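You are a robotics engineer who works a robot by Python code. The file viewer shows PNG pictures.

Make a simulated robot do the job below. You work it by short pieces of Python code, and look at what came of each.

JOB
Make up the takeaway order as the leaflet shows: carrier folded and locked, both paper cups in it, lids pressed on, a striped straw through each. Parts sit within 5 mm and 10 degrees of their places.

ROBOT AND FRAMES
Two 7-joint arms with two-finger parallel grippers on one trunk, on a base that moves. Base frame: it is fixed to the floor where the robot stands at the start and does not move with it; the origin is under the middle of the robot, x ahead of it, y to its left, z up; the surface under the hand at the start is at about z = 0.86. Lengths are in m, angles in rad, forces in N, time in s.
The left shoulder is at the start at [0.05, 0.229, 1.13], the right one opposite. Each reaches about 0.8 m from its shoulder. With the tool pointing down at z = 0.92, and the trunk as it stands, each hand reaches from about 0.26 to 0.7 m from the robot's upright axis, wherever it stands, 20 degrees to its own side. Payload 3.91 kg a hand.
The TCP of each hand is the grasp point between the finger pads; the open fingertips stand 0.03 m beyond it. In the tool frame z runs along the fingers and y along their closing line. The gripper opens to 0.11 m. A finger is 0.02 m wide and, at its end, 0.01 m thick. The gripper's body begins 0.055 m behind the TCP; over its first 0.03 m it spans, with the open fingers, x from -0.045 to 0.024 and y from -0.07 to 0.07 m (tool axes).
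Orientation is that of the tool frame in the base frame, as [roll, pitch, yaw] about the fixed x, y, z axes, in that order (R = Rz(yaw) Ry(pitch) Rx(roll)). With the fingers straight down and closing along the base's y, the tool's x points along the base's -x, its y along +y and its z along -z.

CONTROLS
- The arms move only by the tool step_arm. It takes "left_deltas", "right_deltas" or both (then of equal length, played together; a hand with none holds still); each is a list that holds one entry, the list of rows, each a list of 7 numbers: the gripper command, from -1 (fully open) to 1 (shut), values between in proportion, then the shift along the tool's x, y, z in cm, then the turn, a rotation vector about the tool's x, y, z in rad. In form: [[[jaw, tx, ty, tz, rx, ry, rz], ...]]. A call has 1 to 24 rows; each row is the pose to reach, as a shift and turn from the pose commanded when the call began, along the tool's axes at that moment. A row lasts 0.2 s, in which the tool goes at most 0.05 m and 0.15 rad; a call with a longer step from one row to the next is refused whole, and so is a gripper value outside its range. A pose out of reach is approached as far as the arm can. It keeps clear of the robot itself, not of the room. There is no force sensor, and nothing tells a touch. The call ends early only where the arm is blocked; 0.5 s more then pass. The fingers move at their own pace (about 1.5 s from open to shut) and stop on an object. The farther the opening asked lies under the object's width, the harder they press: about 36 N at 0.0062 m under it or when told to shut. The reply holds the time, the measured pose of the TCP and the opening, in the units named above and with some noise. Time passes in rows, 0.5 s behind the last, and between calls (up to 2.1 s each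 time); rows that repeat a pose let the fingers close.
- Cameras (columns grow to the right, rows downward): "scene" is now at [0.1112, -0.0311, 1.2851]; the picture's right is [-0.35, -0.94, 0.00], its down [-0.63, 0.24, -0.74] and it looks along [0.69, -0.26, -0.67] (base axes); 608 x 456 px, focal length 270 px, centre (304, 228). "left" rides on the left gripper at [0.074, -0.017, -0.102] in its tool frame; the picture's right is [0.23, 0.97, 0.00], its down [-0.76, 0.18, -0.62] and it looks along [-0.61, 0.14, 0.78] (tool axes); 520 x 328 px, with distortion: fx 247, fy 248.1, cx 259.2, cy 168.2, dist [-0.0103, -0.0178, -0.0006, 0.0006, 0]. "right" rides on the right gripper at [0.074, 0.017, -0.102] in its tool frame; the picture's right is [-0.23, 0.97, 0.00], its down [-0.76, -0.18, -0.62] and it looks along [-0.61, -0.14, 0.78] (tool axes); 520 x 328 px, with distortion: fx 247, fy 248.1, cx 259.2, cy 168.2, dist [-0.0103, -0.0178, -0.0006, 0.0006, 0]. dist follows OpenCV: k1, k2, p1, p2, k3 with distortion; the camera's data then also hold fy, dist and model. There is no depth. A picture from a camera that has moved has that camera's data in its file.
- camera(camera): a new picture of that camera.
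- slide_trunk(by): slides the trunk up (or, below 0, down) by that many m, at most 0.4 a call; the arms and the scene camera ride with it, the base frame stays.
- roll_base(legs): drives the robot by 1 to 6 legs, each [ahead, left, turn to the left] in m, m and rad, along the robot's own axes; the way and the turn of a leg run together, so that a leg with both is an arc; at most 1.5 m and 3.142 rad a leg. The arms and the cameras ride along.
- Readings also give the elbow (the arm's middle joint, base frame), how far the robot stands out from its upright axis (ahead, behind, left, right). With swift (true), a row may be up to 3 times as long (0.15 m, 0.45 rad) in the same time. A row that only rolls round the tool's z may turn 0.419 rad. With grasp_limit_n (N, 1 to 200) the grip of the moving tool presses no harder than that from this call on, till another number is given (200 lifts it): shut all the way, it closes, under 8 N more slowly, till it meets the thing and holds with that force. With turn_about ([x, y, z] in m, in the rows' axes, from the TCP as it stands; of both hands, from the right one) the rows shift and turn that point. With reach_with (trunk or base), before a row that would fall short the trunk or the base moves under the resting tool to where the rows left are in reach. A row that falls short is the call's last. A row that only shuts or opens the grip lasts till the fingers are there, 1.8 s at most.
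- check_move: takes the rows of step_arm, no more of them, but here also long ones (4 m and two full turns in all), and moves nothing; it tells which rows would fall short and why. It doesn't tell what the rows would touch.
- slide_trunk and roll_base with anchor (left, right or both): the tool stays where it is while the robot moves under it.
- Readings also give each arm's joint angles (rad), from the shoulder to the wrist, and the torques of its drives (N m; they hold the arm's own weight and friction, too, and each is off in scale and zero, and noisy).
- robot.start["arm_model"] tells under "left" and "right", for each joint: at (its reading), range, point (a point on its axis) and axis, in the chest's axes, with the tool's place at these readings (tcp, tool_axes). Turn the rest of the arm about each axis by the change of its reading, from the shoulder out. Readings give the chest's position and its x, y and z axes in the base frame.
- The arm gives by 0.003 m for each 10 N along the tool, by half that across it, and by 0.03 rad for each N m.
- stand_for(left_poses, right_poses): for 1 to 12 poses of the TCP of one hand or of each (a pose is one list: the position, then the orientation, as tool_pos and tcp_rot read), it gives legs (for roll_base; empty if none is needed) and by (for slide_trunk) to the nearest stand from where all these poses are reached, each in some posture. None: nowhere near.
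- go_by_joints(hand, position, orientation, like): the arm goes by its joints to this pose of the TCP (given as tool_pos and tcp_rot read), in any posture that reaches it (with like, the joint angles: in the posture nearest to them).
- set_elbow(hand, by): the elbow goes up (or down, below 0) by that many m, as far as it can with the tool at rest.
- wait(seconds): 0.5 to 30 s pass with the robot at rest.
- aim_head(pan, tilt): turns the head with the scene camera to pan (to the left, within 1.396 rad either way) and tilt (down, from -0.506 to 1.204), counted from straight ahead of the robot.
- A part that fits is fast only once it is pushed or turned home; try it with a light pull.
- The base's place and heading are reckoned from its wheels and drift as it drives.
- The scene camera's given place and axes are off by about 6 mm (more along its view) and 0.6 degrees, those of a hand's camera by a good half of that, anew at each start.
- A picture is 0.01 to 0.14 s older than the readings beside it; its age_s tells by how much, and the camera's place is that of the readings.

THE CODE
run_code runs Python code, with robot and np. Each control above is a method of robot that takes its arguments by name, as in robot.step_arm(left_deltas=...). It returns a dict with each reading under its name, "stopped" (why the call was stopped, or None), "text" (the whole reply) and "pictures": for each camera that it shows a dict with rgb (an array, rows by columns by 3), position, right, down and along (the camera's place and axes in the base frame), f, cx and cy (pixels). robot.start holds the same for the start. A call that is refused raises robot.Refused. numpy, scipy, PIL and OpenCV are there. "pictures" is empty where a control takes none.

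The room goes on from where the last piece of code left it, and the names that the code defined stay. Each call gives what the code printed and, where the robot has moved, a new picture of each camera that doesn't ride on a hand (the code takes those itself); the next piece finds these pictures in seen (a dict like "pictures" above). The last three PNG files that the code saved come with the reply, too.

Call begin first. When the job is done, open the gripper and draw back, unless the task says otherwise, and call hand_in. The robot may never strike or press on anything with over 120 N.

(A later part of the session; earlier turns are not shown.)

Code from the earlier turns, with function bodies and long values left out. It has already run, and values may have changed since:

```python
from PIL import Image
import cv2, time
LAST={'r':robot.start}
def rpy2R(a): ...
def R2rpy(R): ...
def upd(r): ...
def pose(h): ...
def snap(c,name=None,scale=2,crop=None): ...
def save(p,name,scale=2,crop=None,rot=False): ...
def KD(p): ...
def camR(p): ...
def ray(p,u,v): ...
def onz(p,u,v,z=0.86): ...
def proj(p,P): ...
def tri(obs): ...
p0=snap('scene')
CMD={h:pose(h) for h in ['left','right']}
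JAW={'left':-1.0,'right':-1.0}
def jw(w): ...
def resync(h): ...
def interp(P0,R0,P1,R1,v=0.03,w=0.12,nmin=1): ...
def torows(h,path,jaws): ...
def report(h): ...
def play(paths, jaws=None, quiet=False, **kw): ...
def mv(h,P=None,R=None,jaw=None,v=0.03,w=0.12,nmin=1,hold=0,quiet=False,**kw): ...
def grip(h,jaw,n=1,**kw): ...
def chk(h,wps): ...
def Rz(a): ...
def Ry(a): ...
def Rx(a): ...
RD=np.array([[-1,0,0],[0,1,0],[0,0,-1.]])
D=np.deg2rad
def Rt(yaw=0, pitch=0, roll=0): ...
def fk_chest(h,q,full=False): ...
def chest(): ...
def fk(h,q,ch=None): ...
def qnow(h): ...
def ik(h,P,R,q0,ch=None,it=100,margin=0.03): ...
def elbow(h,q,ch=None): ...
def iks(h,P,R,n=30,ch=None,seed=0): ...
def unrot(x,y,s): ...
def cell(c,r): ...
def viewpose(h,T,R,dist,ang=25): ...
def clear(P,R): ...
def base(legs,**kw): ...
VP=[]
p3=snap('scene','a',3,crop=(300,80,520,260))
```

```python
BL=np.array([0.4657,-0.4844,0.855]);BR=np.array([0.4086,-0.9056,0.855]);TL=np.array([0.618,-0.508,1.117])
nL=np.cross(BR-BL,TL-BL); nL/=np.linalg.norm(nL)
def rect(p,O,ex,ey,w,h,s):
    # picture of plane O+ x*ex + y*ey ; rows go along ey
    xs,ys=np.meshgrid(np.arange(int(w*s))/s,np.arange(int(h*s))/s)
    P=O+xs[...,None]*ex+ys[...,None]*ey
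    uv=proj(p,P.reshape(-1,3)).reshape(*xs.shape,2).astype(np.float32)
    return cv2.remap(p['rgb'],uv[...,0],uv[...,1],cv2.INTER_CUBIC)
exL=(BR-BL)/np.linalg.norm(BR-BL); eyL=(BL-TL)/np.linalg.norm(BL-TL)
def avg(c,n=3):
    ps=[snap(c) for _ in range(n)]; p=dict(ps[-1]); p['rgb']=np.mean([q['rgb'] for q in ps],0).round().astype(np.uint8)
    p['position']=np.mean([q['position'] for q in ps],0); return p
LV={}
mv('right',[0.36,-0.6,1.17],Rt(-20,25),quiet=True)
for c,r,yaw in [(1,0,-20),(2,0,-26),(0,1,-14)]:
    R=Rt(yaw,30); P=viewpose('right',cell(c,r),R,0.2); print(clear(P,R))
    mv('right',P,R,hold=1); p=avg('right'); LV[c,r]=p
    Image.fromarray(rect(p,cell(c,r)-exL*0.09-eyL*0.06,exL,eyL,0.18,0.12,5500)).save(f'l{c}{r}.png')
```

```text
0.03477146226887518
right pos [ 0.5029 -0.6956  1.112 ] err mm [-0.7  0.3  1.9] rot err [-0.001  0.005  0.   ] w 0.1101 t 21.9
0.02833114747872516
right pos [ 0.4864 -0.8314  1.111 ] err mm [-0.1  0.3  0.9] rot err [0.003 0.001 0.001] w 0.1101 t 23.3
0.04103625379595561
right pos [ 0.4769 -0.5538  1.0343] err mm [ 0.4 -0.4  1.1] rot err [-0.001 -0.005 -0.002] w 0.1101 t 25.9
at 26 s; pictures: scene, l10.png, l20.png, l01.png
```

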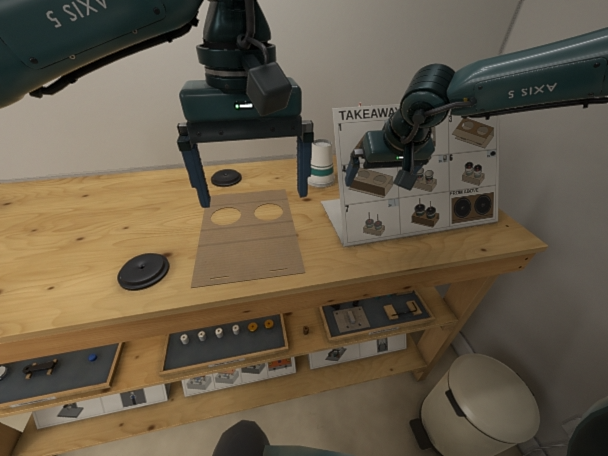

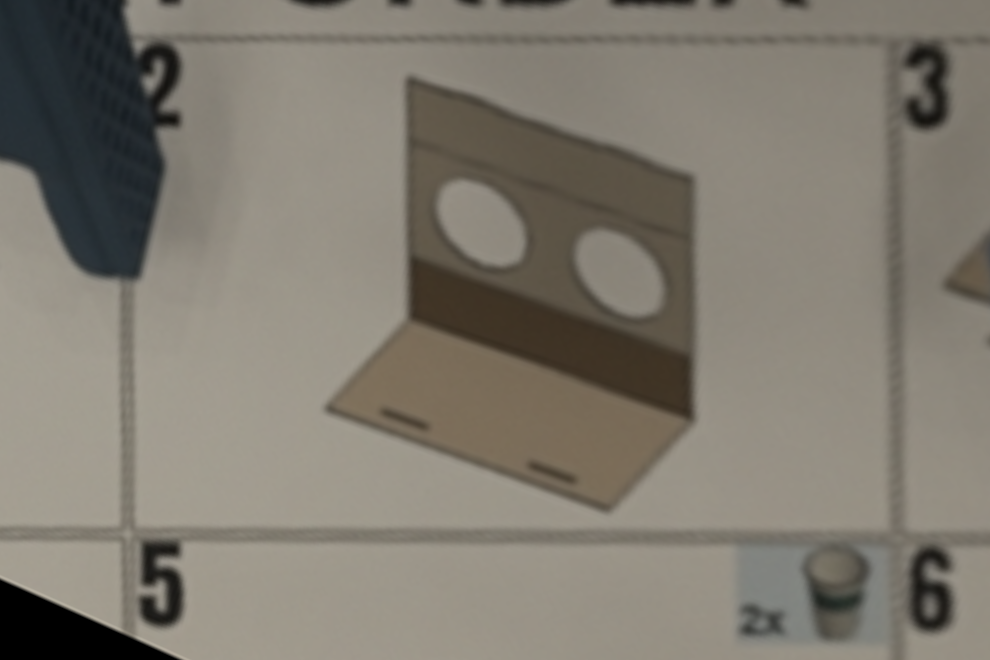

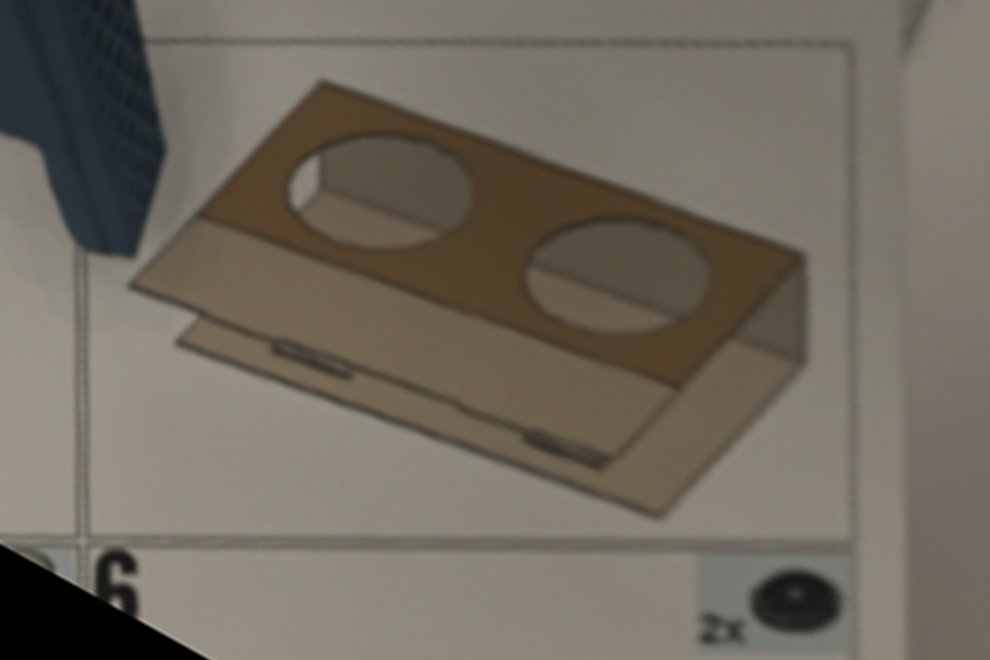

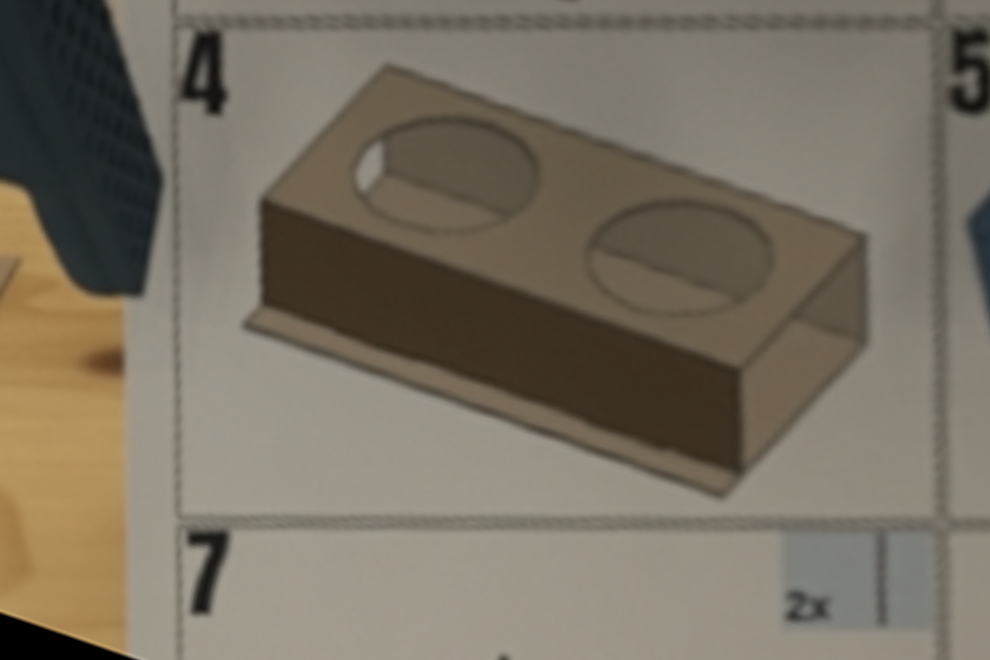

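```python
ims=[]
for c,r,yaw in [(0,0,-14),(1,1,-20),(2,1,-26),(2,2,-26),(1,2,-20),(0,2,-14)]:
    R=Rt(yaw,30); P=viewpose('right',cell(c,r),R,0.2); print(clear(P,R))
    mv('right',P,R,hold=1); p=avg('right'); LV[c,r]=p
    ims.append(rect(p,cell(c,r)-exL*0.08-eyL*0.06,exL,eyL,0.16,0.11,4500))
Image.fromarray(np.hstack(ims[0:2])).save('a.png');Image.fromarray(np.hstack(ims[2:4])).save('b.png');Image.fromarray(np.hstack(ims[4:6])).save('c.png')
mv('right',[0.40,-0.5,1.12],Rt(-11,20))
```

```text
0.04103625379595557
right pos [ 0.5203 -0.5603  1.1111] err mm [-0.8  0.   1. ] rot err [ 0.003 -0.003  0.002] w 0.1101 t 26.8
0.034771462268875356
right pos [ 0.4572 -0.6886  1.0337] err mm [-1.7  0.4  0.5] rot err [ 0.003 -0.006  0.003] w 0.1101 t 28.7
0.02833114747872521
right pos [ 0.4417 -0.8241  1.0348] err mm [-0.1  0.6  1.6] rot err [0.002 0.001 0.001] w 0.1101 t 30.1
0.028331147478725286
right pos [ 0.3969 -0.8184  0.9586] err mm [-0.2 -0.6  2.2] rot err [0.001 0.001 0.   ] w 0.1101 t 31.3
0.034771462268875404
right pos [ 0.4124 -0.6816  0.9565] err mm [-1.8  0.4  0.1] rot err [-0.005 -0.001 -0.   ] w 0.1101 t 32.9
0.0410362537959557
right pos [ 0.4304 -0.5477  0.9575] err mm [-1.4 -1.2  1.1] rot err [-0.001 -0.003 -0.004] w 0.1101 t 34.4
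right pos [ 0.3988 -0.5022  1.12  ] err mm [-1.2 -2.2  0. ] rot err [ 0.001 -0.002 -0.001] w 0.1101 t 36.1
at 36 s; pictures: scene, a.png, b.png, c.png
```

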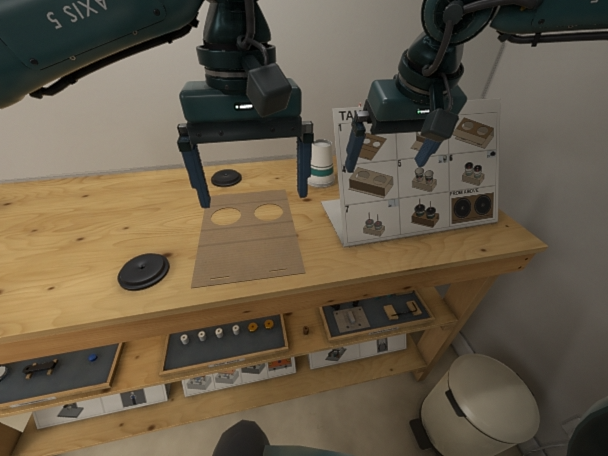

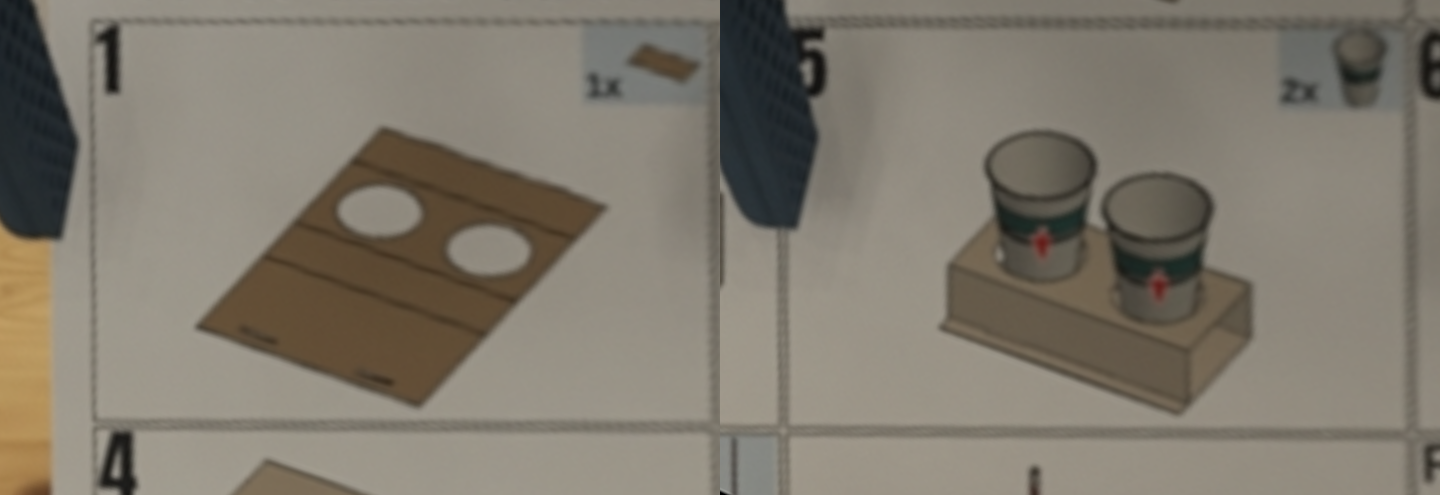

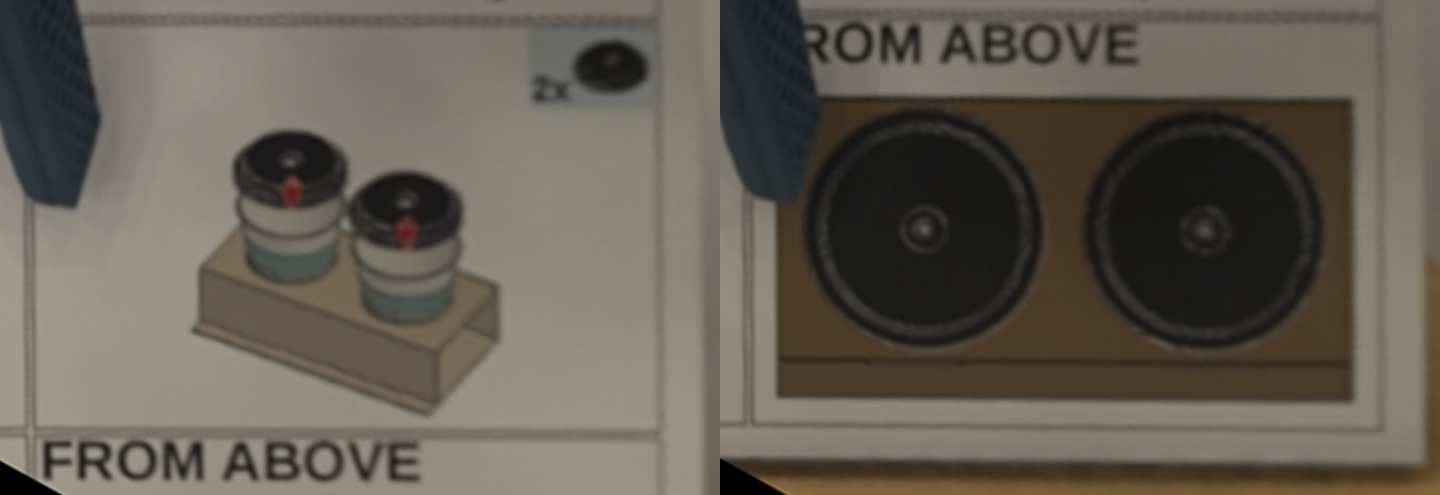

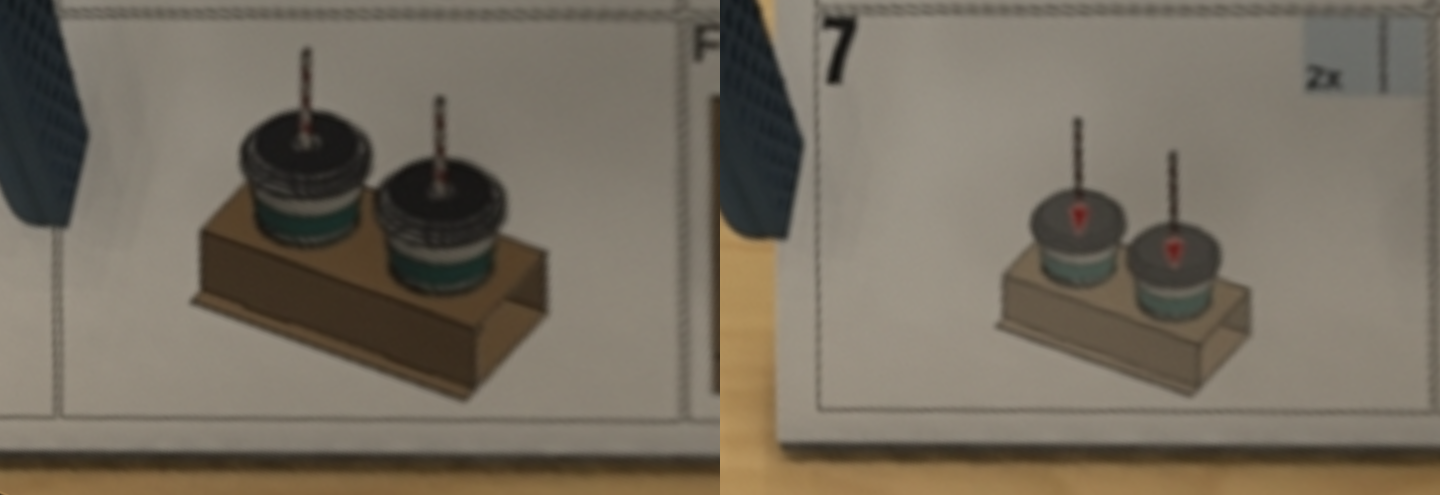

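```python
mv('left',[0.42,0.08,1.13],Rt(-11,0))
VW=[]
for P,R in [([0.47,-0.30,1.02],Rt(-11,0)),([0.56,-0.31,1.00],Rt(-11,0)),([0.67,-0.33,0.97],Rt(-11,0))]:
    mv('right',P,R,hold=1); p=avg('right'); VW.append(('right',p,pose('right')))
for i in range(3): save(VW[i][1],'abc'[i],2.5,rot=True)
```

```text
left pos [0.4183 0.0819 1.1309] err mm [-1.7  1.9  0.9] rot err [-0.002  0.007  0.001] w 0.1101 t 39.2
STOPPED None | t: 40.5
left_tool_pos: [0.4186, 0.0826, 1.1296]
left_tcp_rot: [-3.139, -0.007, 2.949]
left_gripper_width: 0.1101
left_joint angles: [2.037, 1.168, -1.534, 1.782, -1.271, 1.984, -2.48]
left_joint torques: [6.24, -2.09, 4.17, -1.85, 0.04, 0.01, 0.13]
left_elbow: [0.2259, 0.274, 1.1975]
right_tool_pos: [0.4313, -0.4074, 1.0733]
right_tcp_rot: [3.141, 0.193, 2.944]
right_gripper_width: 0.1101
right_joint angles: [-1.157, 2.559, 1.426, 1.672, -1.391, 1.534, -2.046]
right_joint torques: [11.23, 0.12, 7.92, -1.75, -0.09, -0.16, 0.07]
right_elbow: [0.1958, -0.6207, 1.2388]
right hand out of reach, app
right pos [ 0.4313 -0.4074  1.0733] err mm [ -38.7 -107.4   53.3] rot err [-0.037 -0.189 -0.006] w 0.1101 t 40.5
STOPPED None | t: 41.0
left_tool_pos: [0.419, 0.0827, 1.1294]
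left_tcp_rot: [-3.137, -0.006, 2.953]
left_gripper_width: 0.1101
left_joint angles: [2.037, 1.168, -1.534, 1.782, -1.271, 1.984, -2.48]
left_joint torques: [6.52, -2.29, 4.44, -1.93, 0.02, 0.0, 0.13]
left_elbow: [0.2259, 0.274, 1.1975]
right_tool_pos: [0.4327, -0.4063, 1.0725]
right_tcp_rot: [3.139, 0.185, 2.946]
right_gripper_width: 0.1101
right_joint angles: [-1.155, 2.564, 1.424, 1.662, -1.382, 1.536, -2.053]
right_joint torques: [10.62, 1.5, 7.98, -2.43, -0.13, 0.05, 0.09]
right_elbow: [0.1924, -0.6239, 1.2381]
right hand out of reach, approac
right pos [ 0.4327 -0.4063  1.0725] err mm [-127.3  -96.3   72.5] rot err [-0.033 -0.182 -0.003] w 0.1101 t 41.0
STOPPED None | t: 41.5
left_tool_pos: [0.4189, 0.0826, 1.1295]
left_tcp_rot: [-3.137, -0.006, 2.953]
left_gripper_width: 0.1101
left_joint angles: [2.037, 1.168, -1.534, 1.782, -1.271, 1.984, -2.48]
left_joint torques: [6.57, -2.36, 4.23, -2.07, 0.03, 0.03, 0.15]
left_elbow: [0.2259, 0.274, 1.1975]
right_tool_pos: [0.434, -0.4078, 1.0724]
right_tcp_rot: [3.139, 0.183, 2.946]
right_gripper_width: 0.1101
right_joint angles: [-1.159, 2.564, 1.422, 1.658, -1.384, 1.534, -2.054]
right_joint torques: [10.66, 1.53, 7.55, -2.5, -0.22, -0.12, 0.07]
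right_elbow: [0.1983, -0.6229, 1.2399]
right hand out of reach, appro
right pos [ 0.434  -0.4078  1.0724] err mm [-236.   -77.8  102.4] rot err [-0.033 -0.18  -0.003] w 0.1101 t 41.5
at 42 s; pictures: scene, a.png, b.png, c.png
```

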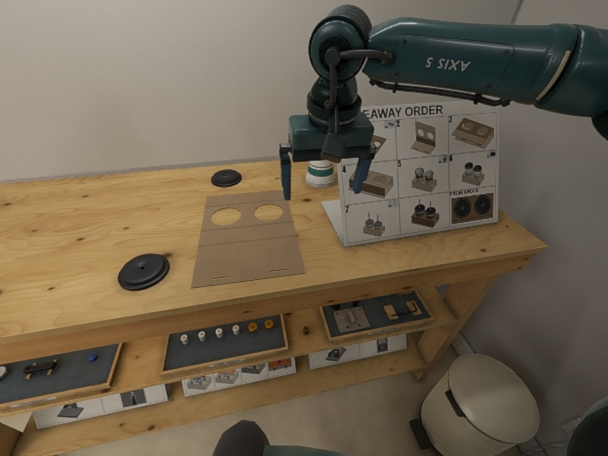

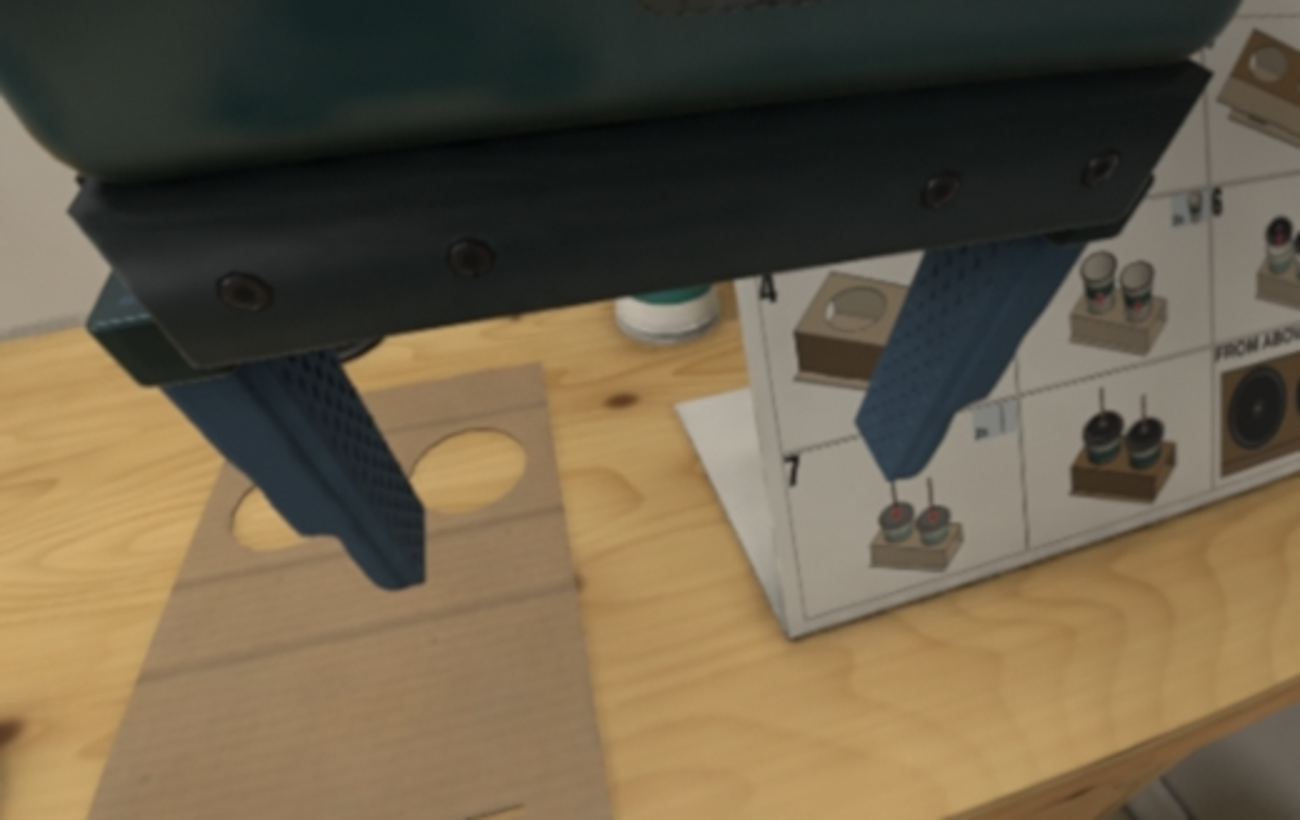

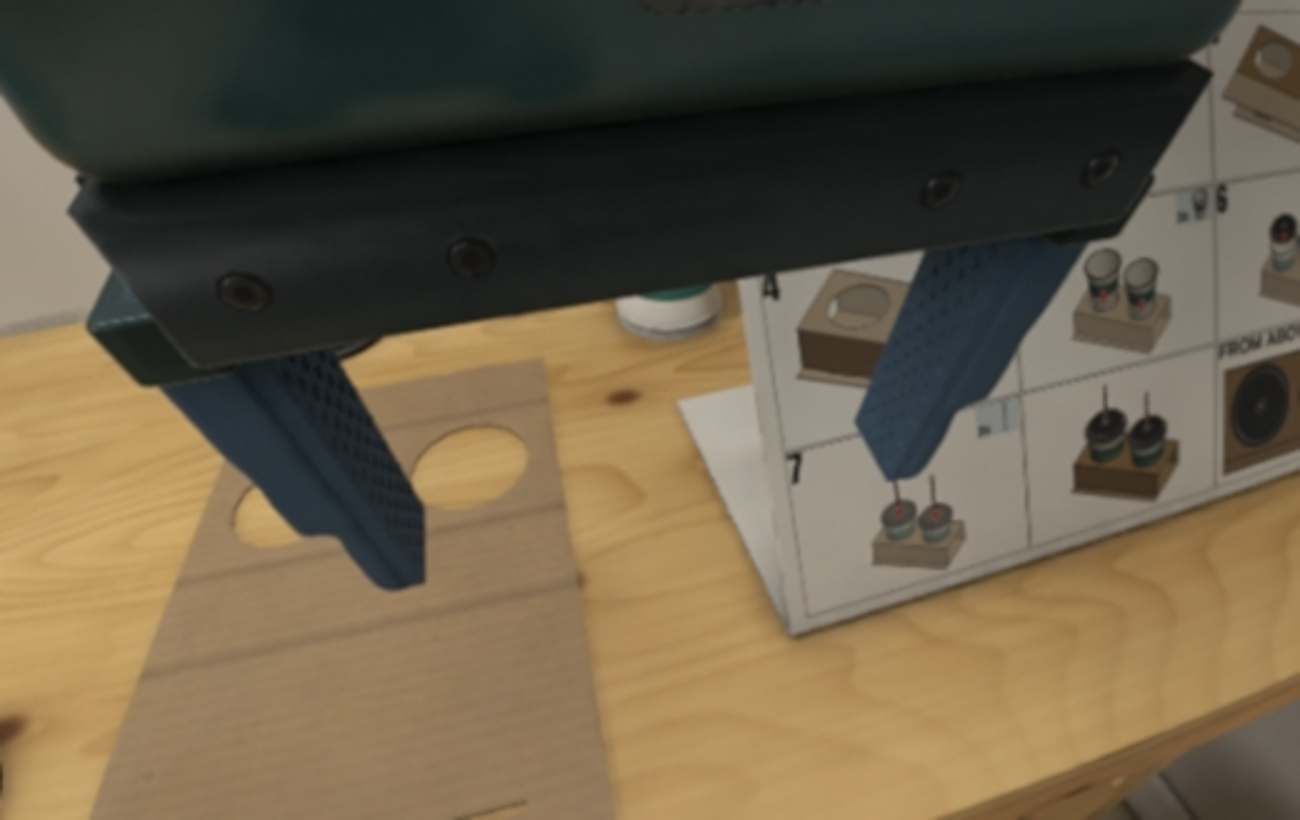

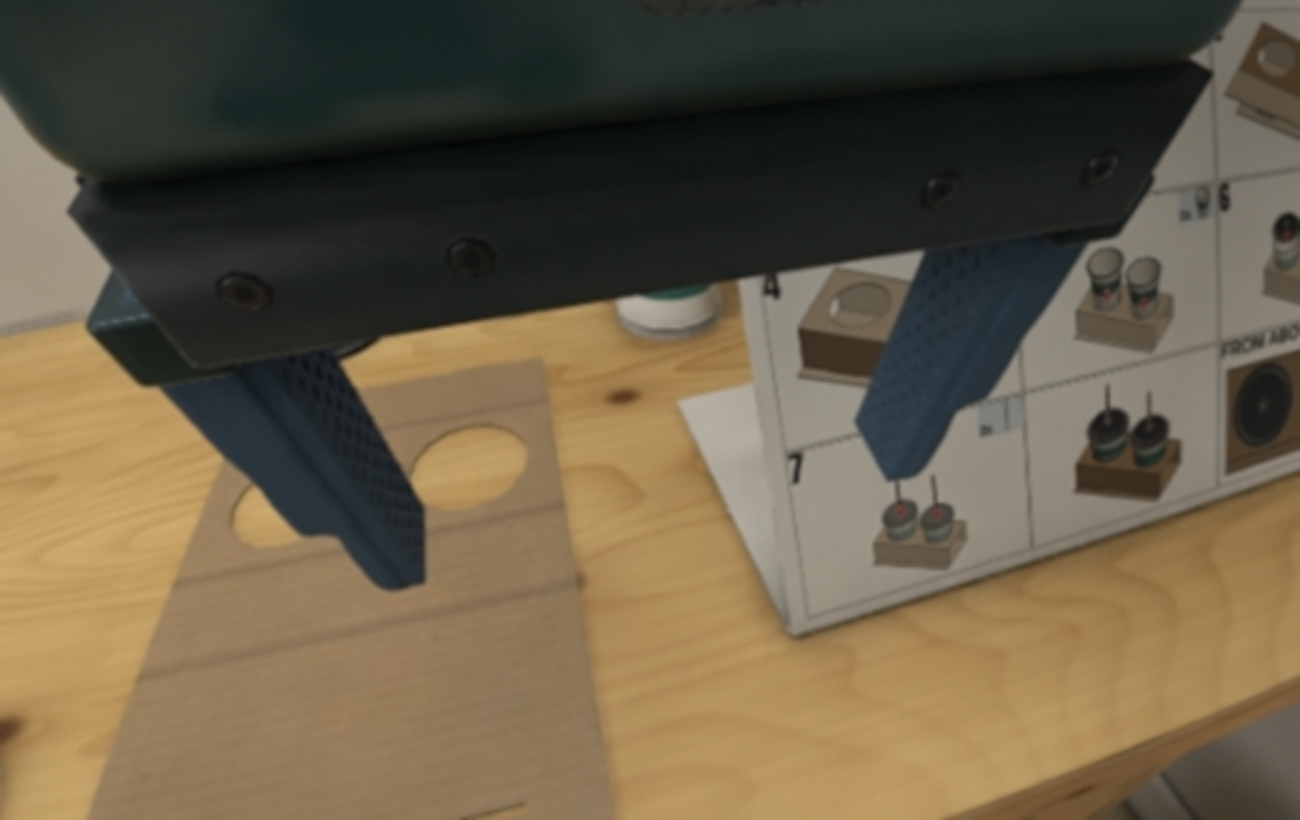

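```python
class Halt(Exception): pass
def play(paths,jaws=None,quiet=False,soft=False,**kw):
    n=max(len(p) for p in paths.values())
    paths={h:list(p)+[p[-1]]*(n-len(p)) for h,p in paths.items()}
    J={}
    for h in paths:
        j=(jaws or {}).get(h,None)
        if j is None: j=JAW[h]
        J[h]=list(j)+[j[-1]]*(n-len(j)) if hasattr(j,'__len__') else [j]*n
    for i in range(0,n,24):
        a={h+'_deltas':[torows(h,paths[h][i:i+24],J[h][i:i+24])] for h in paths}
        r=upd(robot.step_arm(**a,**kw))
        for h in paths:
            k=min(n,i+24)-1; CMD[h]=paths[h][k]; JAW[h]=J[h][k]
        ex=extra(r)
        if r['stopped'] or 'out of reach' in r['text']:
            print('STOPPED',r['stopped'],'|',ex)
            for h in paths: report(h); resync(h); print(qnow(h))
            if soft: return False
            raise Halt()
        if ex and not quiet: print(ex)
    if not quiet:
        for h in paths: report(h)
    return True
def extra(r):
    keys=('t:','left_','right_','trunk travel','robot x','stands out','chest ','head pan','at ')
    return ' | '.join(l for l in r['text'].split('\n') if l and not l.startswith(keys) and 'joints allow' not in l)
def gbj(h,P,R,like=None):
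    kw={} if like is None else {'like':[float(x) for x in like]}
    r=upd(robot.go_by_joints(hand=h,position=[float(x) for x in P],orientation=[float(x) for x in R2rpy(R)],**kw))
    print(r['stopped'],extra(r)); CMD[h]=(np.array(P,float),R); report(h); print(qnow(h))
    if r['stopped']: resync(h); raise Halt()
mv('right',[0.30,-0.58,1.22],Rt(-25,10)); print(qnow('right'))
q,e=ik('right',[0.33,-0.55,1.2],Rt(-25,10),[1.9,0.9,-1.5,1.8,-1.3,1.8,-2.2]); print(q,e,elbow('right',q))
```

```text
right pos [ 0.2993 -0.58    1.2191] err mm [-0.7  0.  -0.9] rot err [ 0.003 -0.003  0.005] w 0.1101 t 43.8
[-0.513  2.124  1.133  1.737 -1.112  1.859 -2.211]
[ 2.1657  0.9644 -1.4945  1.7346 -1.2771  1.9771 -2.0512] 0.00010420570315418156 [ 0.093  -0.6971  1.2401]
at 44 s; pictures: scene
```

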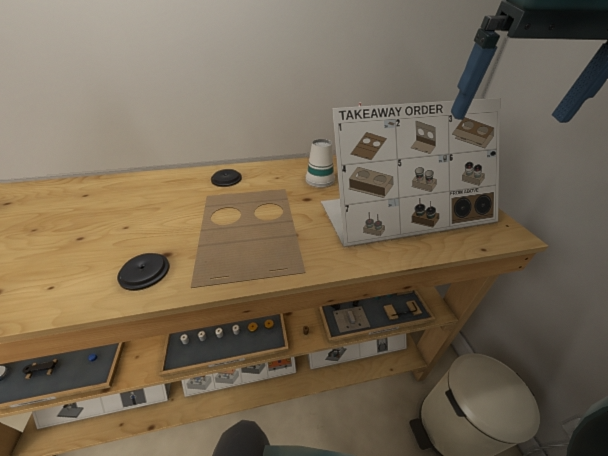

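```python
q0=qnow('right')
for s in np.linspace(0,1,7):
    qq=q0+(q-q0)*s; print(fk('right',qq)[0],elbow('right',qq))
gbj('right',[0.33,-0.55,1.2],Rt(-25,10),like=q)
```

```text
[ 0.2994 -0.5816  1.2196] [ 0.0279 -0.6969  1.2818]
[ 0.2448 -0.6686  1.2179] [-0.0479 -0.7156  1.2505]
[ 0.2168 -0.7087  1.18  ] [-0.0771 -0.7301  1.1902]
[ 0.2355 -0.6988  1.1411] [-0.0533 -0.7392  1.1371]
[ 0.28   -0.6511  1.1327] [ 0.0057 -0.7395  1.123 ]
[ 0.3169 -0.5913  1.1568] [ 0.066  -0.7265  1.1611]
[ 0.33 -0.55  1.2 ] [ 0.093  -0.6971  1.2401]
None 
right pos [ 0.3286 -0.5512  1.1998] err mm [-1.4 -1.2 -0.2] rot err [ 0.003  0.005 -0.003] w 0.1101 t 50.4
[ 2.203  0.965 -1.545  1.726 -1.26   1.96  -2.061]
at 50 s; pictures: scene
```

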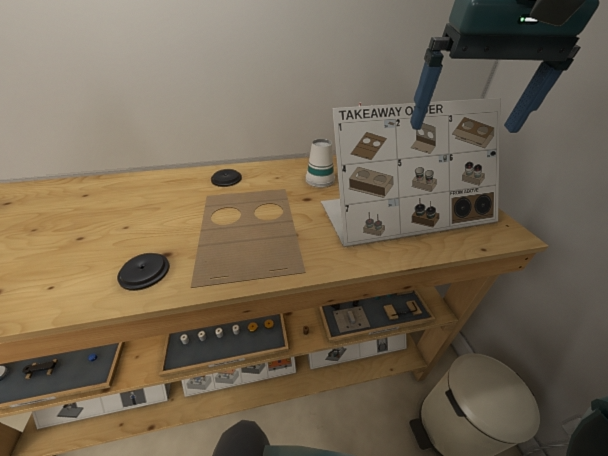

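```python
mv('right',[0.42,-0.35,1.15],Rt(-11,5))
VW=[]
for P,R in [([0.47,-0.30,1.02],Rt(-11,0)),([0.56,-0.31,1.00],Rt(-11,0)),([0.66,-0.33,0.97],Rt(-11,5))]:
    mv('right',P,R,hold=1); p=avg('right'); VW.append(('right',p,pose('right'))); print(qnow('right'))
for i in range(3): save(VW[i][1],'abc'[i],2.5,rot=True)
```

```text
right pos [ 0.4201 -0.3504  1.1501] err mm [ 0.1 -0.4  0.1] rot err [-0.002 -0.    -0.004] w 0.1101 t 52.4
right pos [ 0.4691 -0.3007  1.0208] err mm [-0.9 -0.7  0.8] rot err [ 0.002 -0.001 -0.002] w 0.1101 t 54.0
[ 1.857  0.194 -1.754  1.271 -1.264  1.536 -2.073]
right pos [ 0.56   -0.3107  1.    ] err mm [ 0.  -0.7  0. ] rot err [ 0.003 -0.    -0.002] w 0.1101 t 55.3
[ 1.733 -0.099 -1.768  0.557 -1.302  1.597 -2.475]
STOPPED None | right hand out of reach, approached as far as the arm can: row 1 (row 1: the arm is stretched; short by 0.007 m and 0.0 rad)
right pos [ 0.5782 -0.3144  0.9947] err mm [-81.8  15.6  24.7] rot err [ 0.016  0.072 -0.003] w 0.1101 t 56.2
[ 1.672 -0.298 -1.728  0.127 -1.379  1.63  -2.697]
Traceback (most recent call last):
  File "code15", line 5, in <module>
    mv('right',P,R,hold=1); p=avg('right'); VW.append(('right',p,pose('right'))); print(qnow('right'))
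    ~~^^^^^^^^^^^^^^^^^^^^
  File "code3", line 41, in mv
    return play({h:path},{h:jaw},quiet=quiet,**kw)
  File "code13", line 21, in play
    raise Halt()
Halt
at 56 s; pictures: scene
```

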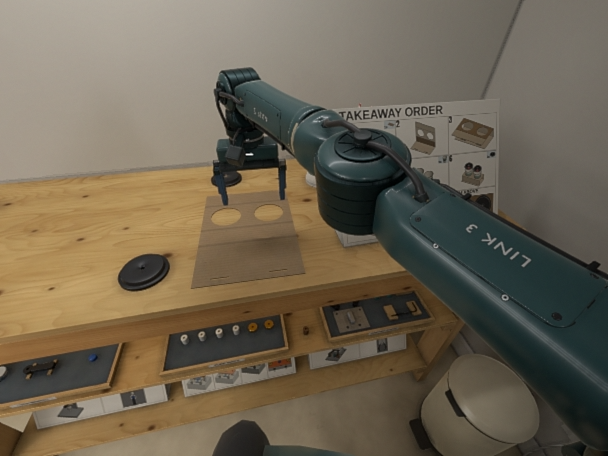

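```python
p=avg('right'); VW.append(('right',p,pose('right')))
for i in range(3): save(VW[i][1],'abc'[i],2.5,rot=True)
def rb(x,y,z):
    X,Y,H=LAST['r']['robot x, y, heading']; return np.array([X,Y,0])+Rz(H)@np.array([x,y,z])
mv('right',rb(0.42,-0.2,1.1),Rt(-11,0))
mv('right',rb(0.3,-0.45,1.08),Rt(-50,0))
mv('right',rb(0.12,-0.52,1.08),Rt(-90,0))
mv('left',rb(0.3,0.45,1.08),Rt(30,0))
mv('left',rb(0.12,0.52,1.08),Rt(70,0))
print(LAST['r']['text'])
```

```text
right pos [ 0.3485 -0.4626  1.0987] err mm [-0.6  0.5 -1.3] rot err [-0.003 -0.005  0.001] w 0.1101 t 59.0
right pos [ 0.1897 -0.6921  1.0799] err mm [ 1.  -2.8 -0.1] rot err [-0.001 -0.     0.006] w 0.1101 t 63.0
right pos [ 0.002  -0.729   1.0786] err mm [ 2.5 -0.9 -1.4] rot err [-0.006 -0.005  0.   ] w 0.1101 t 65.0
left pos [0.3388 0.1991 1.0803] err mm [-1.4  1.3  0.3] rot err [ 0.002 -0.     0.001] w 0.1101 t 66.7
left pos [0.1729 0.2984 1.0813] err mm [-1.7  1.3  1.3] rot err [-0.003 -0.002  0.002] w 0.1101 t 68.6
t: 68.6
left_tool_pos: [0.1729, 0.2984, 1.0813]
left_tcp_rot: [-3.139, -0.002, -1.918]
left_gripper_width: 0.1101
left_joint angles: [1.347, 2.421, -1.049, 2.143, -1.22, 1.784, -1.944]
left_joint torques: [-1.98, 2.06, 4.03, -2.27, 0.13, 0.13, 0.09]
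left_elbow: [-0.1167, 0.2727, 1.2002]
right_tool_pos: [0.0019, -0.7285, 1.0788]
right_tcp_rot: [3.139, 0.006, 1.573]
right_gripper_width: 0.1101
right_joint angles: [1.361, 2.4, -1.052, 2.15, -1.232, 1.787, -1.916]
right_joint torques: [-2.87, 3.86, 7.32, -1.91, 0.02, 0.08, 0.14]
right_elbow: [-0.268, -0.6108, 1.1961]
left joints allow a turn about the tool's z of: [1.047, -5.061]
trunk travel left (down, up): [-0.36, 0.143]
robot x, y, heading: [-0.0312, -0.1953, -0.169]
stands out: [0.295, 0.295, 0.569, 0.567]
chest position: [-0.0334, -0.1936, 1.1416]
chest axes: [[0.9853, -0.1707, -0.0001], [0.1707, 0.9853, 0.0], [0.0001, 0.0, 1.0]]
head pan, tilt: [-0.199, 0.7]
at 69 s; pictures: scene, a.png, b.png, c.png
```

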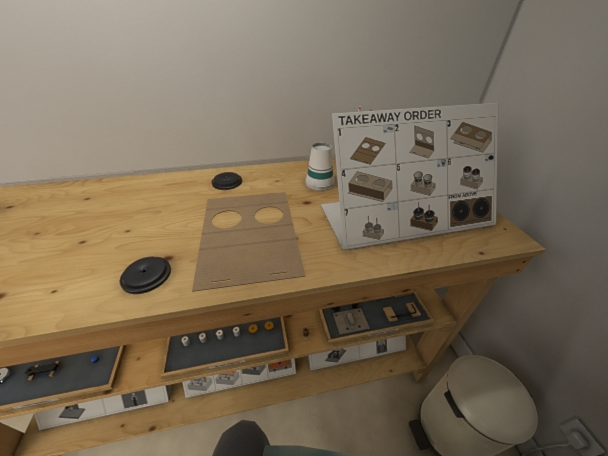

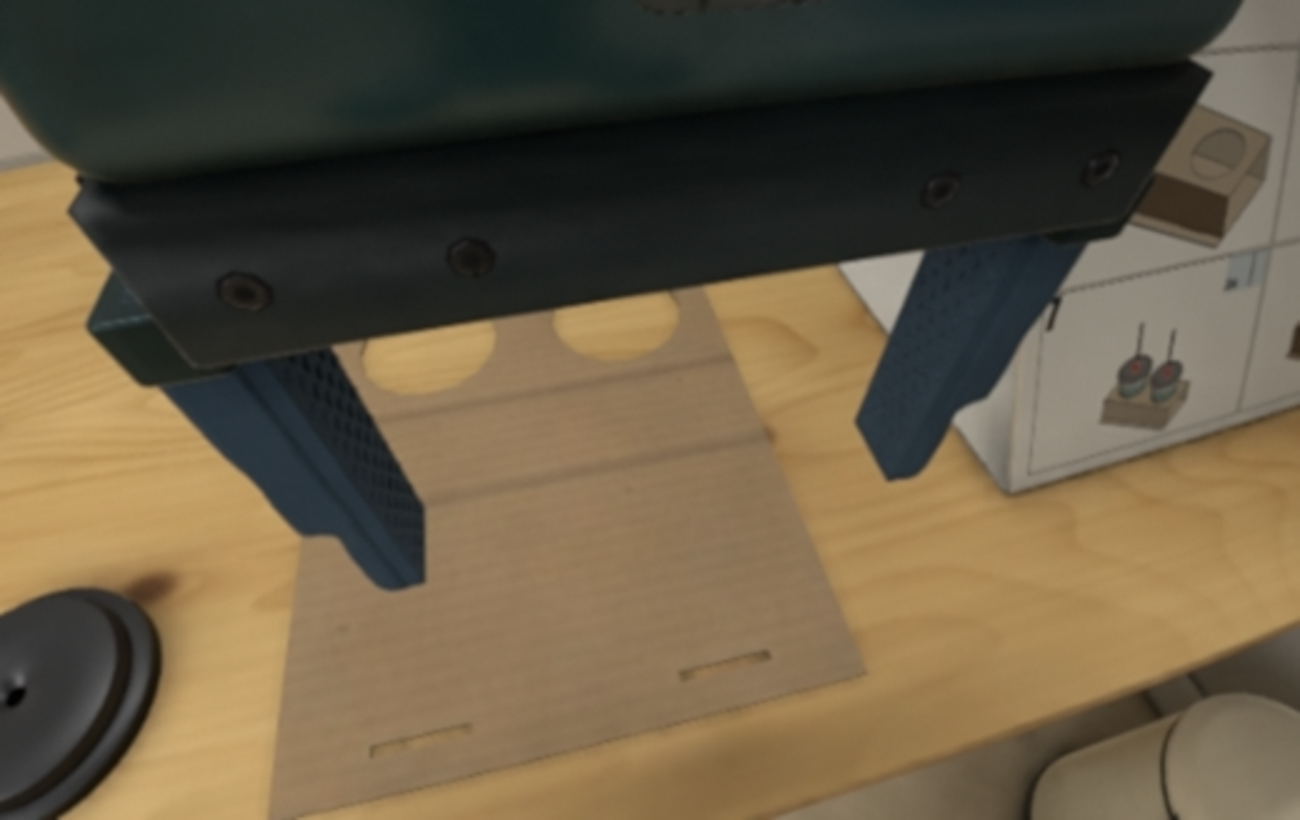

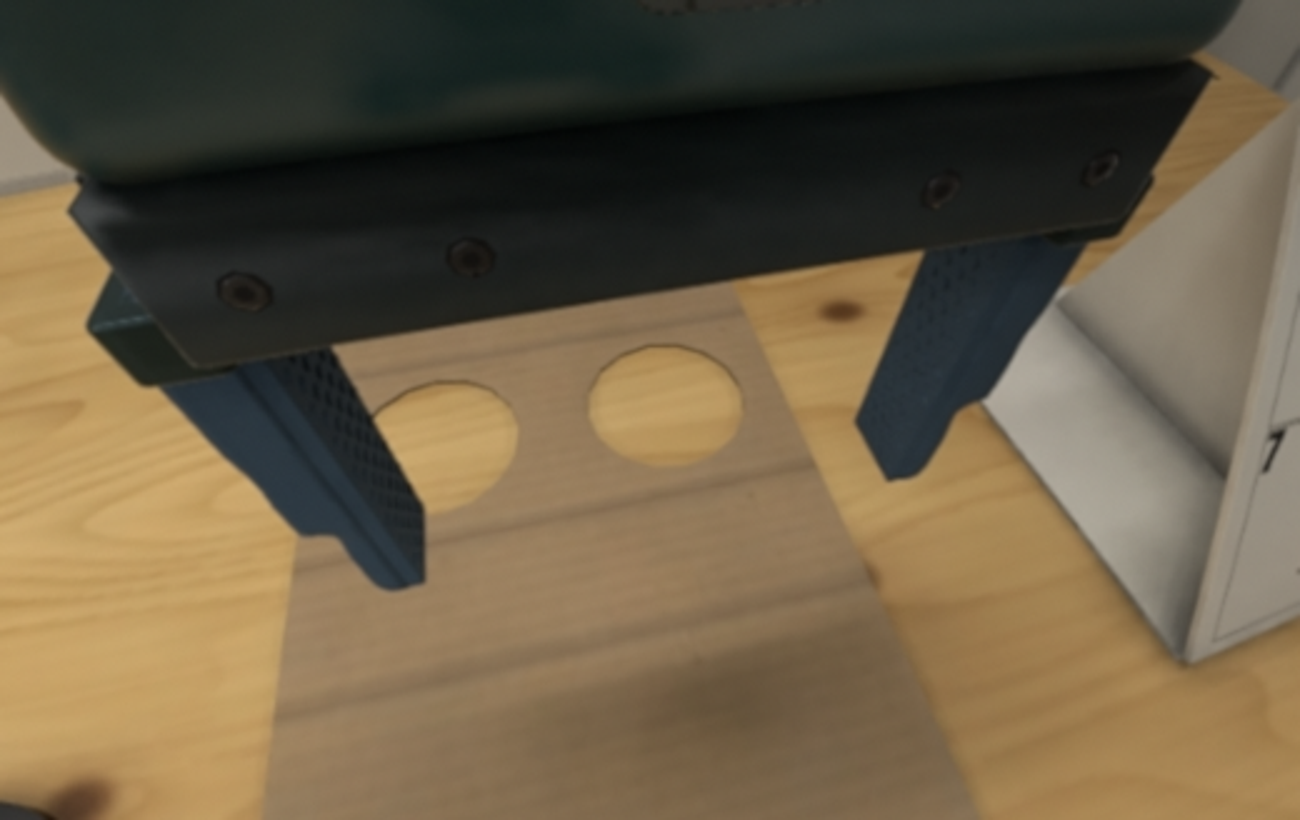

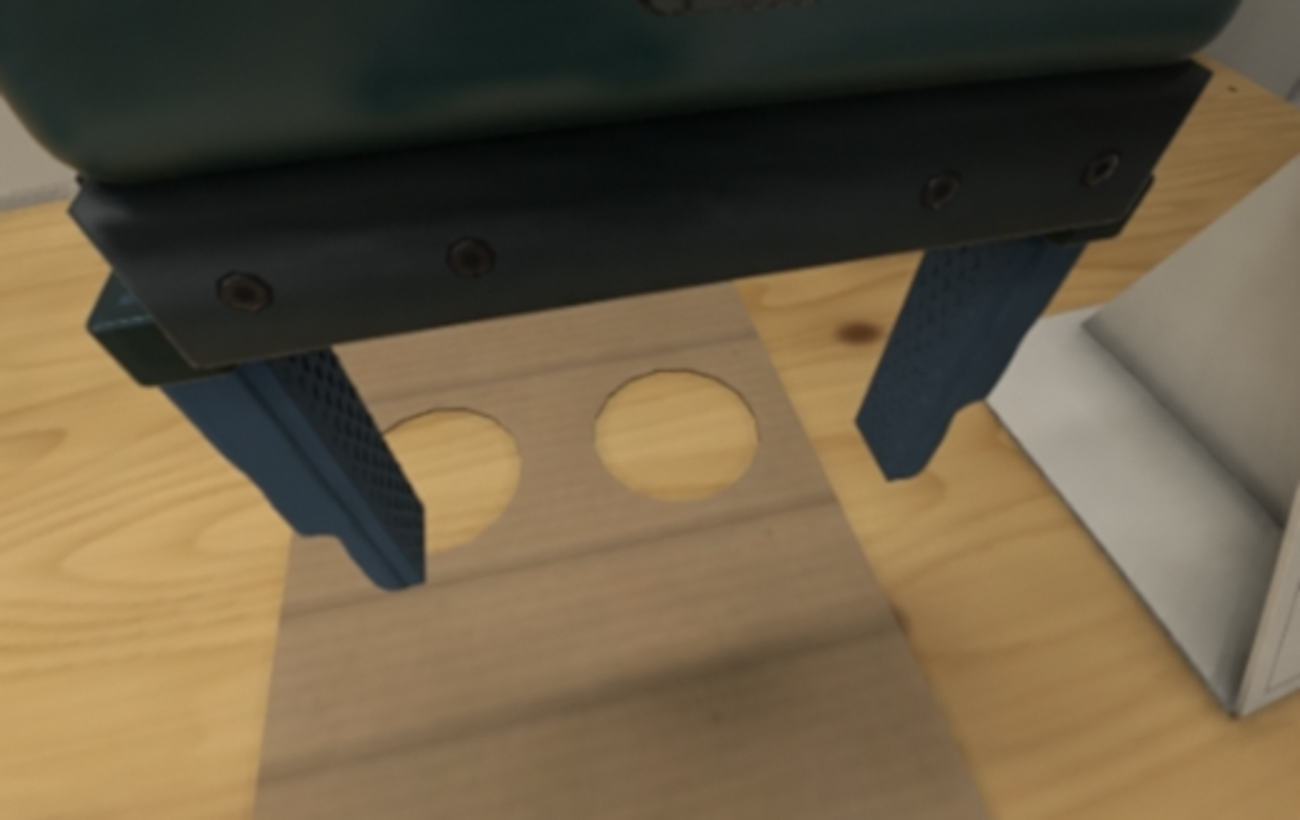

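```python
from PIL import ImageDraw
TH=D(-11.0); O=np.array([0.443,-0.255,0.0])
def W(x,y,z): return O+Rz(TH)@np.array([x,y,0])+np.array([0,0,z])
def iW(P): return Rz(-TH)@(np.array(P)-O)
def top(p,x0,x1,y0,y1,z,s=3000,grid=0.02,name=None):
    # up = +x, left = +y
    img=rect(p,W(x1,y1,z),Rz(TH)@np.array([0,-1.,0]),Rz(TH)@np.array([-1.,0,0]),y1-y0,x1-x0,s)
    im=Image.fromarray(img); d=ImageDraw.Draw(im,'RGBA')
    if grid:
        for x in np.arange(np.ceil(x0/grid)*grid,x1,grid):
            r=(x1-x)*s; d.line([(0,r),(im.width,r)],fill=(0,0,255,50)); d.text((2,r-10),f'{x*1000:.0f}',fill=(0,0,255,255))
        for y in np.arange(np.ceil(y0/grid)*grid,y1,grid):
            c=(y1-y)*s; d.line([(c,0),(c,im.height)],fill=(0,0,255,50)); d.text((c+2,2),f'{y*1000:.0f}',fill=(0,0,255,255))
    if name: im.save(name+'.png')
    return im
ps=avg('scene')
top(ps,-0.12,0.6,-0.55,0.35,0.858,1300,0.05,'a')
top(VW[0][1],-0.06,0.3,-0.15,0.15,0.858,2600,0.02,'b')
top(VW[2][1],0.0,0.36,-0.15,0.15,0.858,2600,0.02,'c')
print(iW(rb(0,0,0)))
```

```text
[-0.4769 -0.0319  0.    ]
at 69 s; pictures: a.png, b.png, c.png
```

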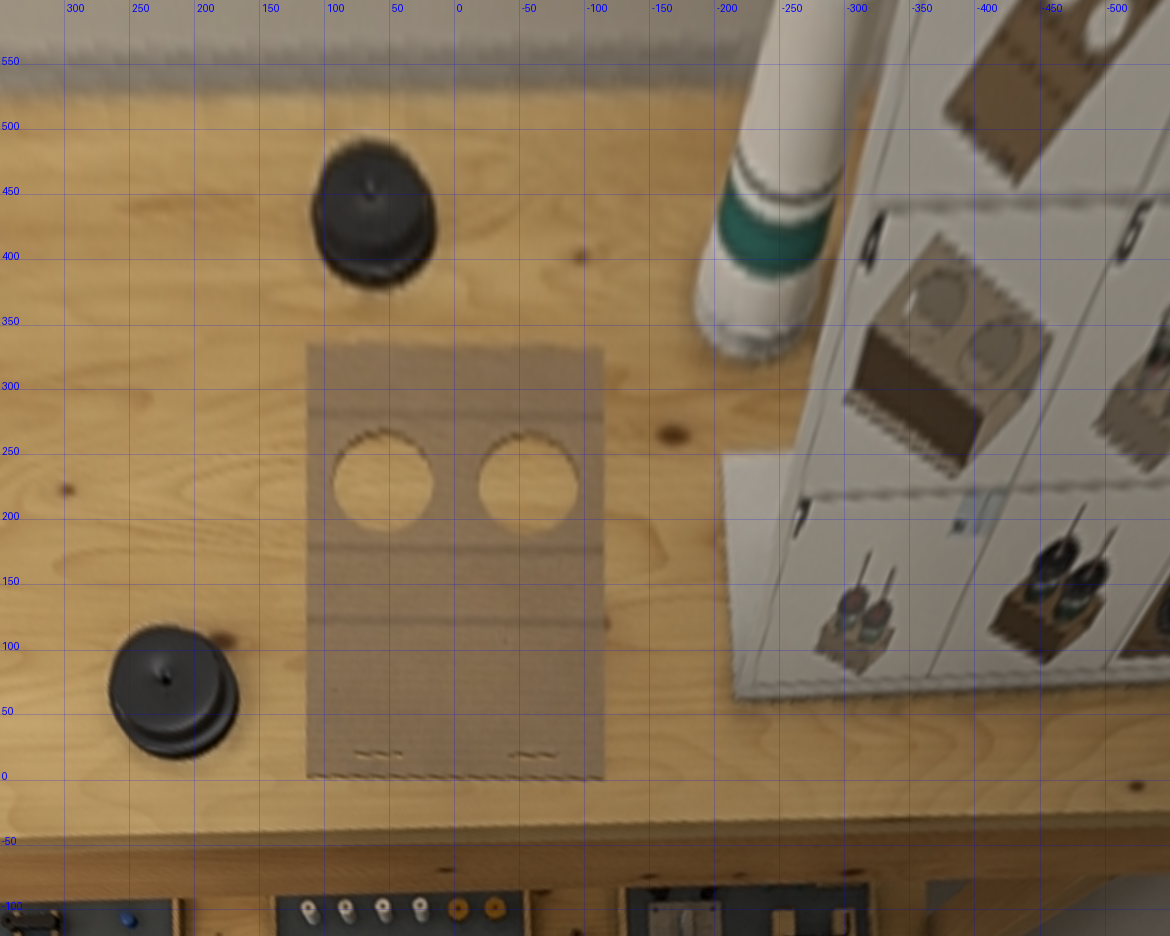

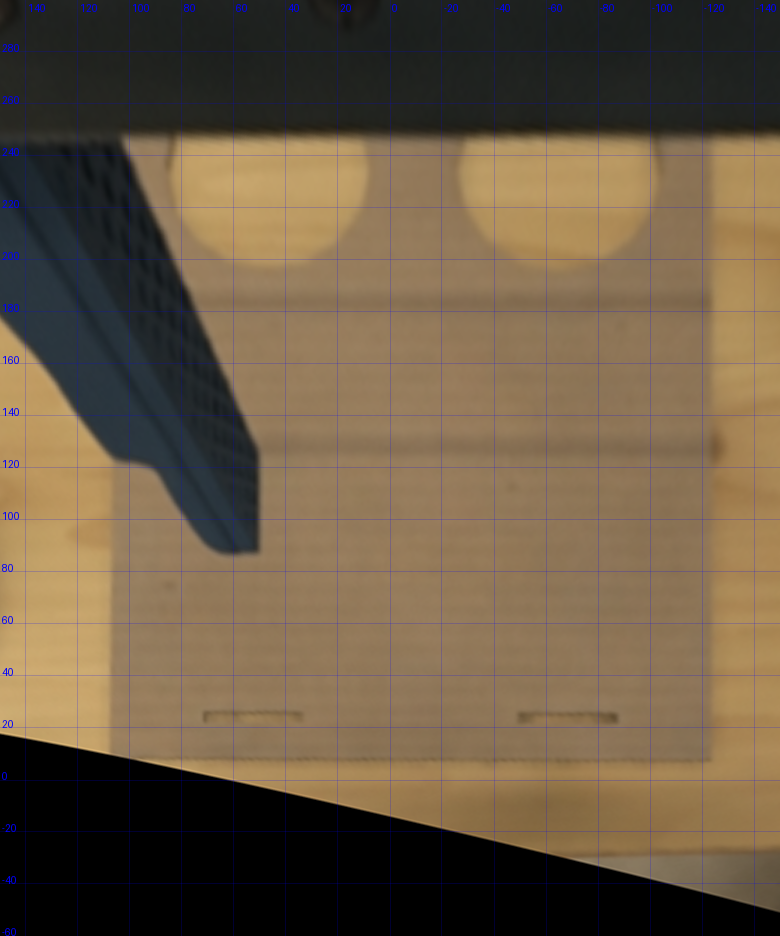

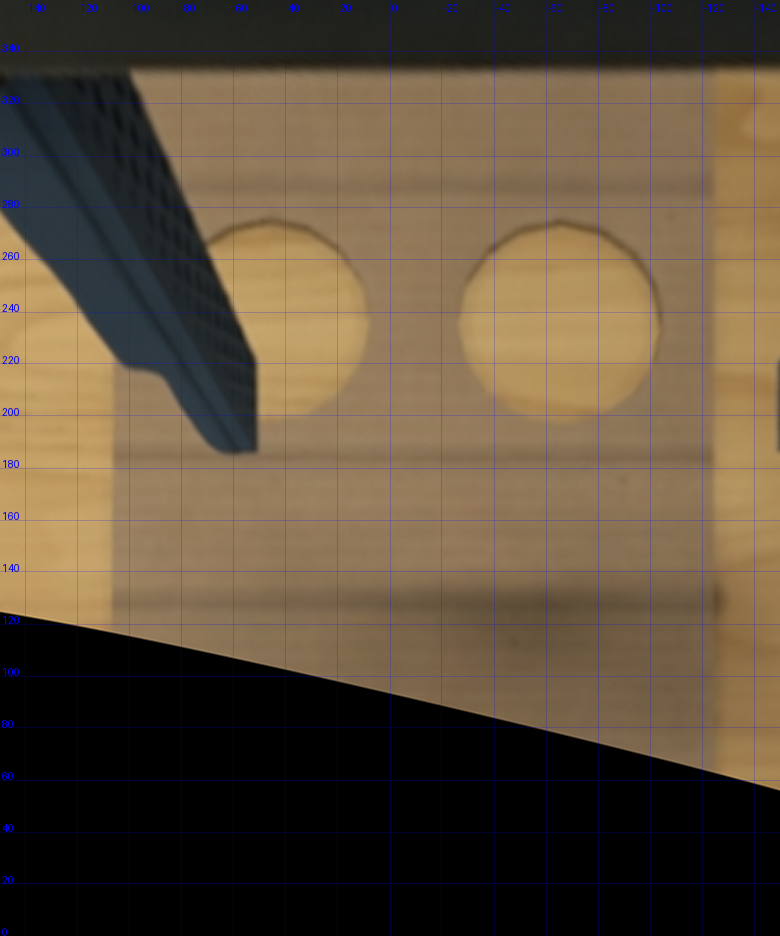

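```python
R=Rz(D(-55))@Ry(D(12))@Rx(D(10))@RD
print(chk('right',[(rb(0.15,-0.5,1.05),R)]))
mv('right',rb(0.15,-0.5,1.05),R); p=avg('right',1); save(p,'a',2,rot=True)
X,Y,H=LAST['r']['robot x, y, heading']
im=Image.fromarray(p['rgb']).resize((1040,656),Image.BICUBIC); d=ImageDraw.Draw(im)
for z,c in [(0.0,'red'),(0.2,'lime')]:
    uv=proj(p,[rb(0.295*np.cos(a),0.295*np.sin(a),z) for a in np.linspace(-2,1,40)]); d.line([tuple(x*2) for x in uv],fill=c)
im.rotate(180).save('a.png')
```

```text
every row is in reach
right pos [ 0.0338 -0.7146  1.0498] err mm [ 1.2 -1.2 -0.2] rot err [-0.    -0.002  0.005] w 0.1101 t 70.3
at 70 s; pictures: scene, a.png
```

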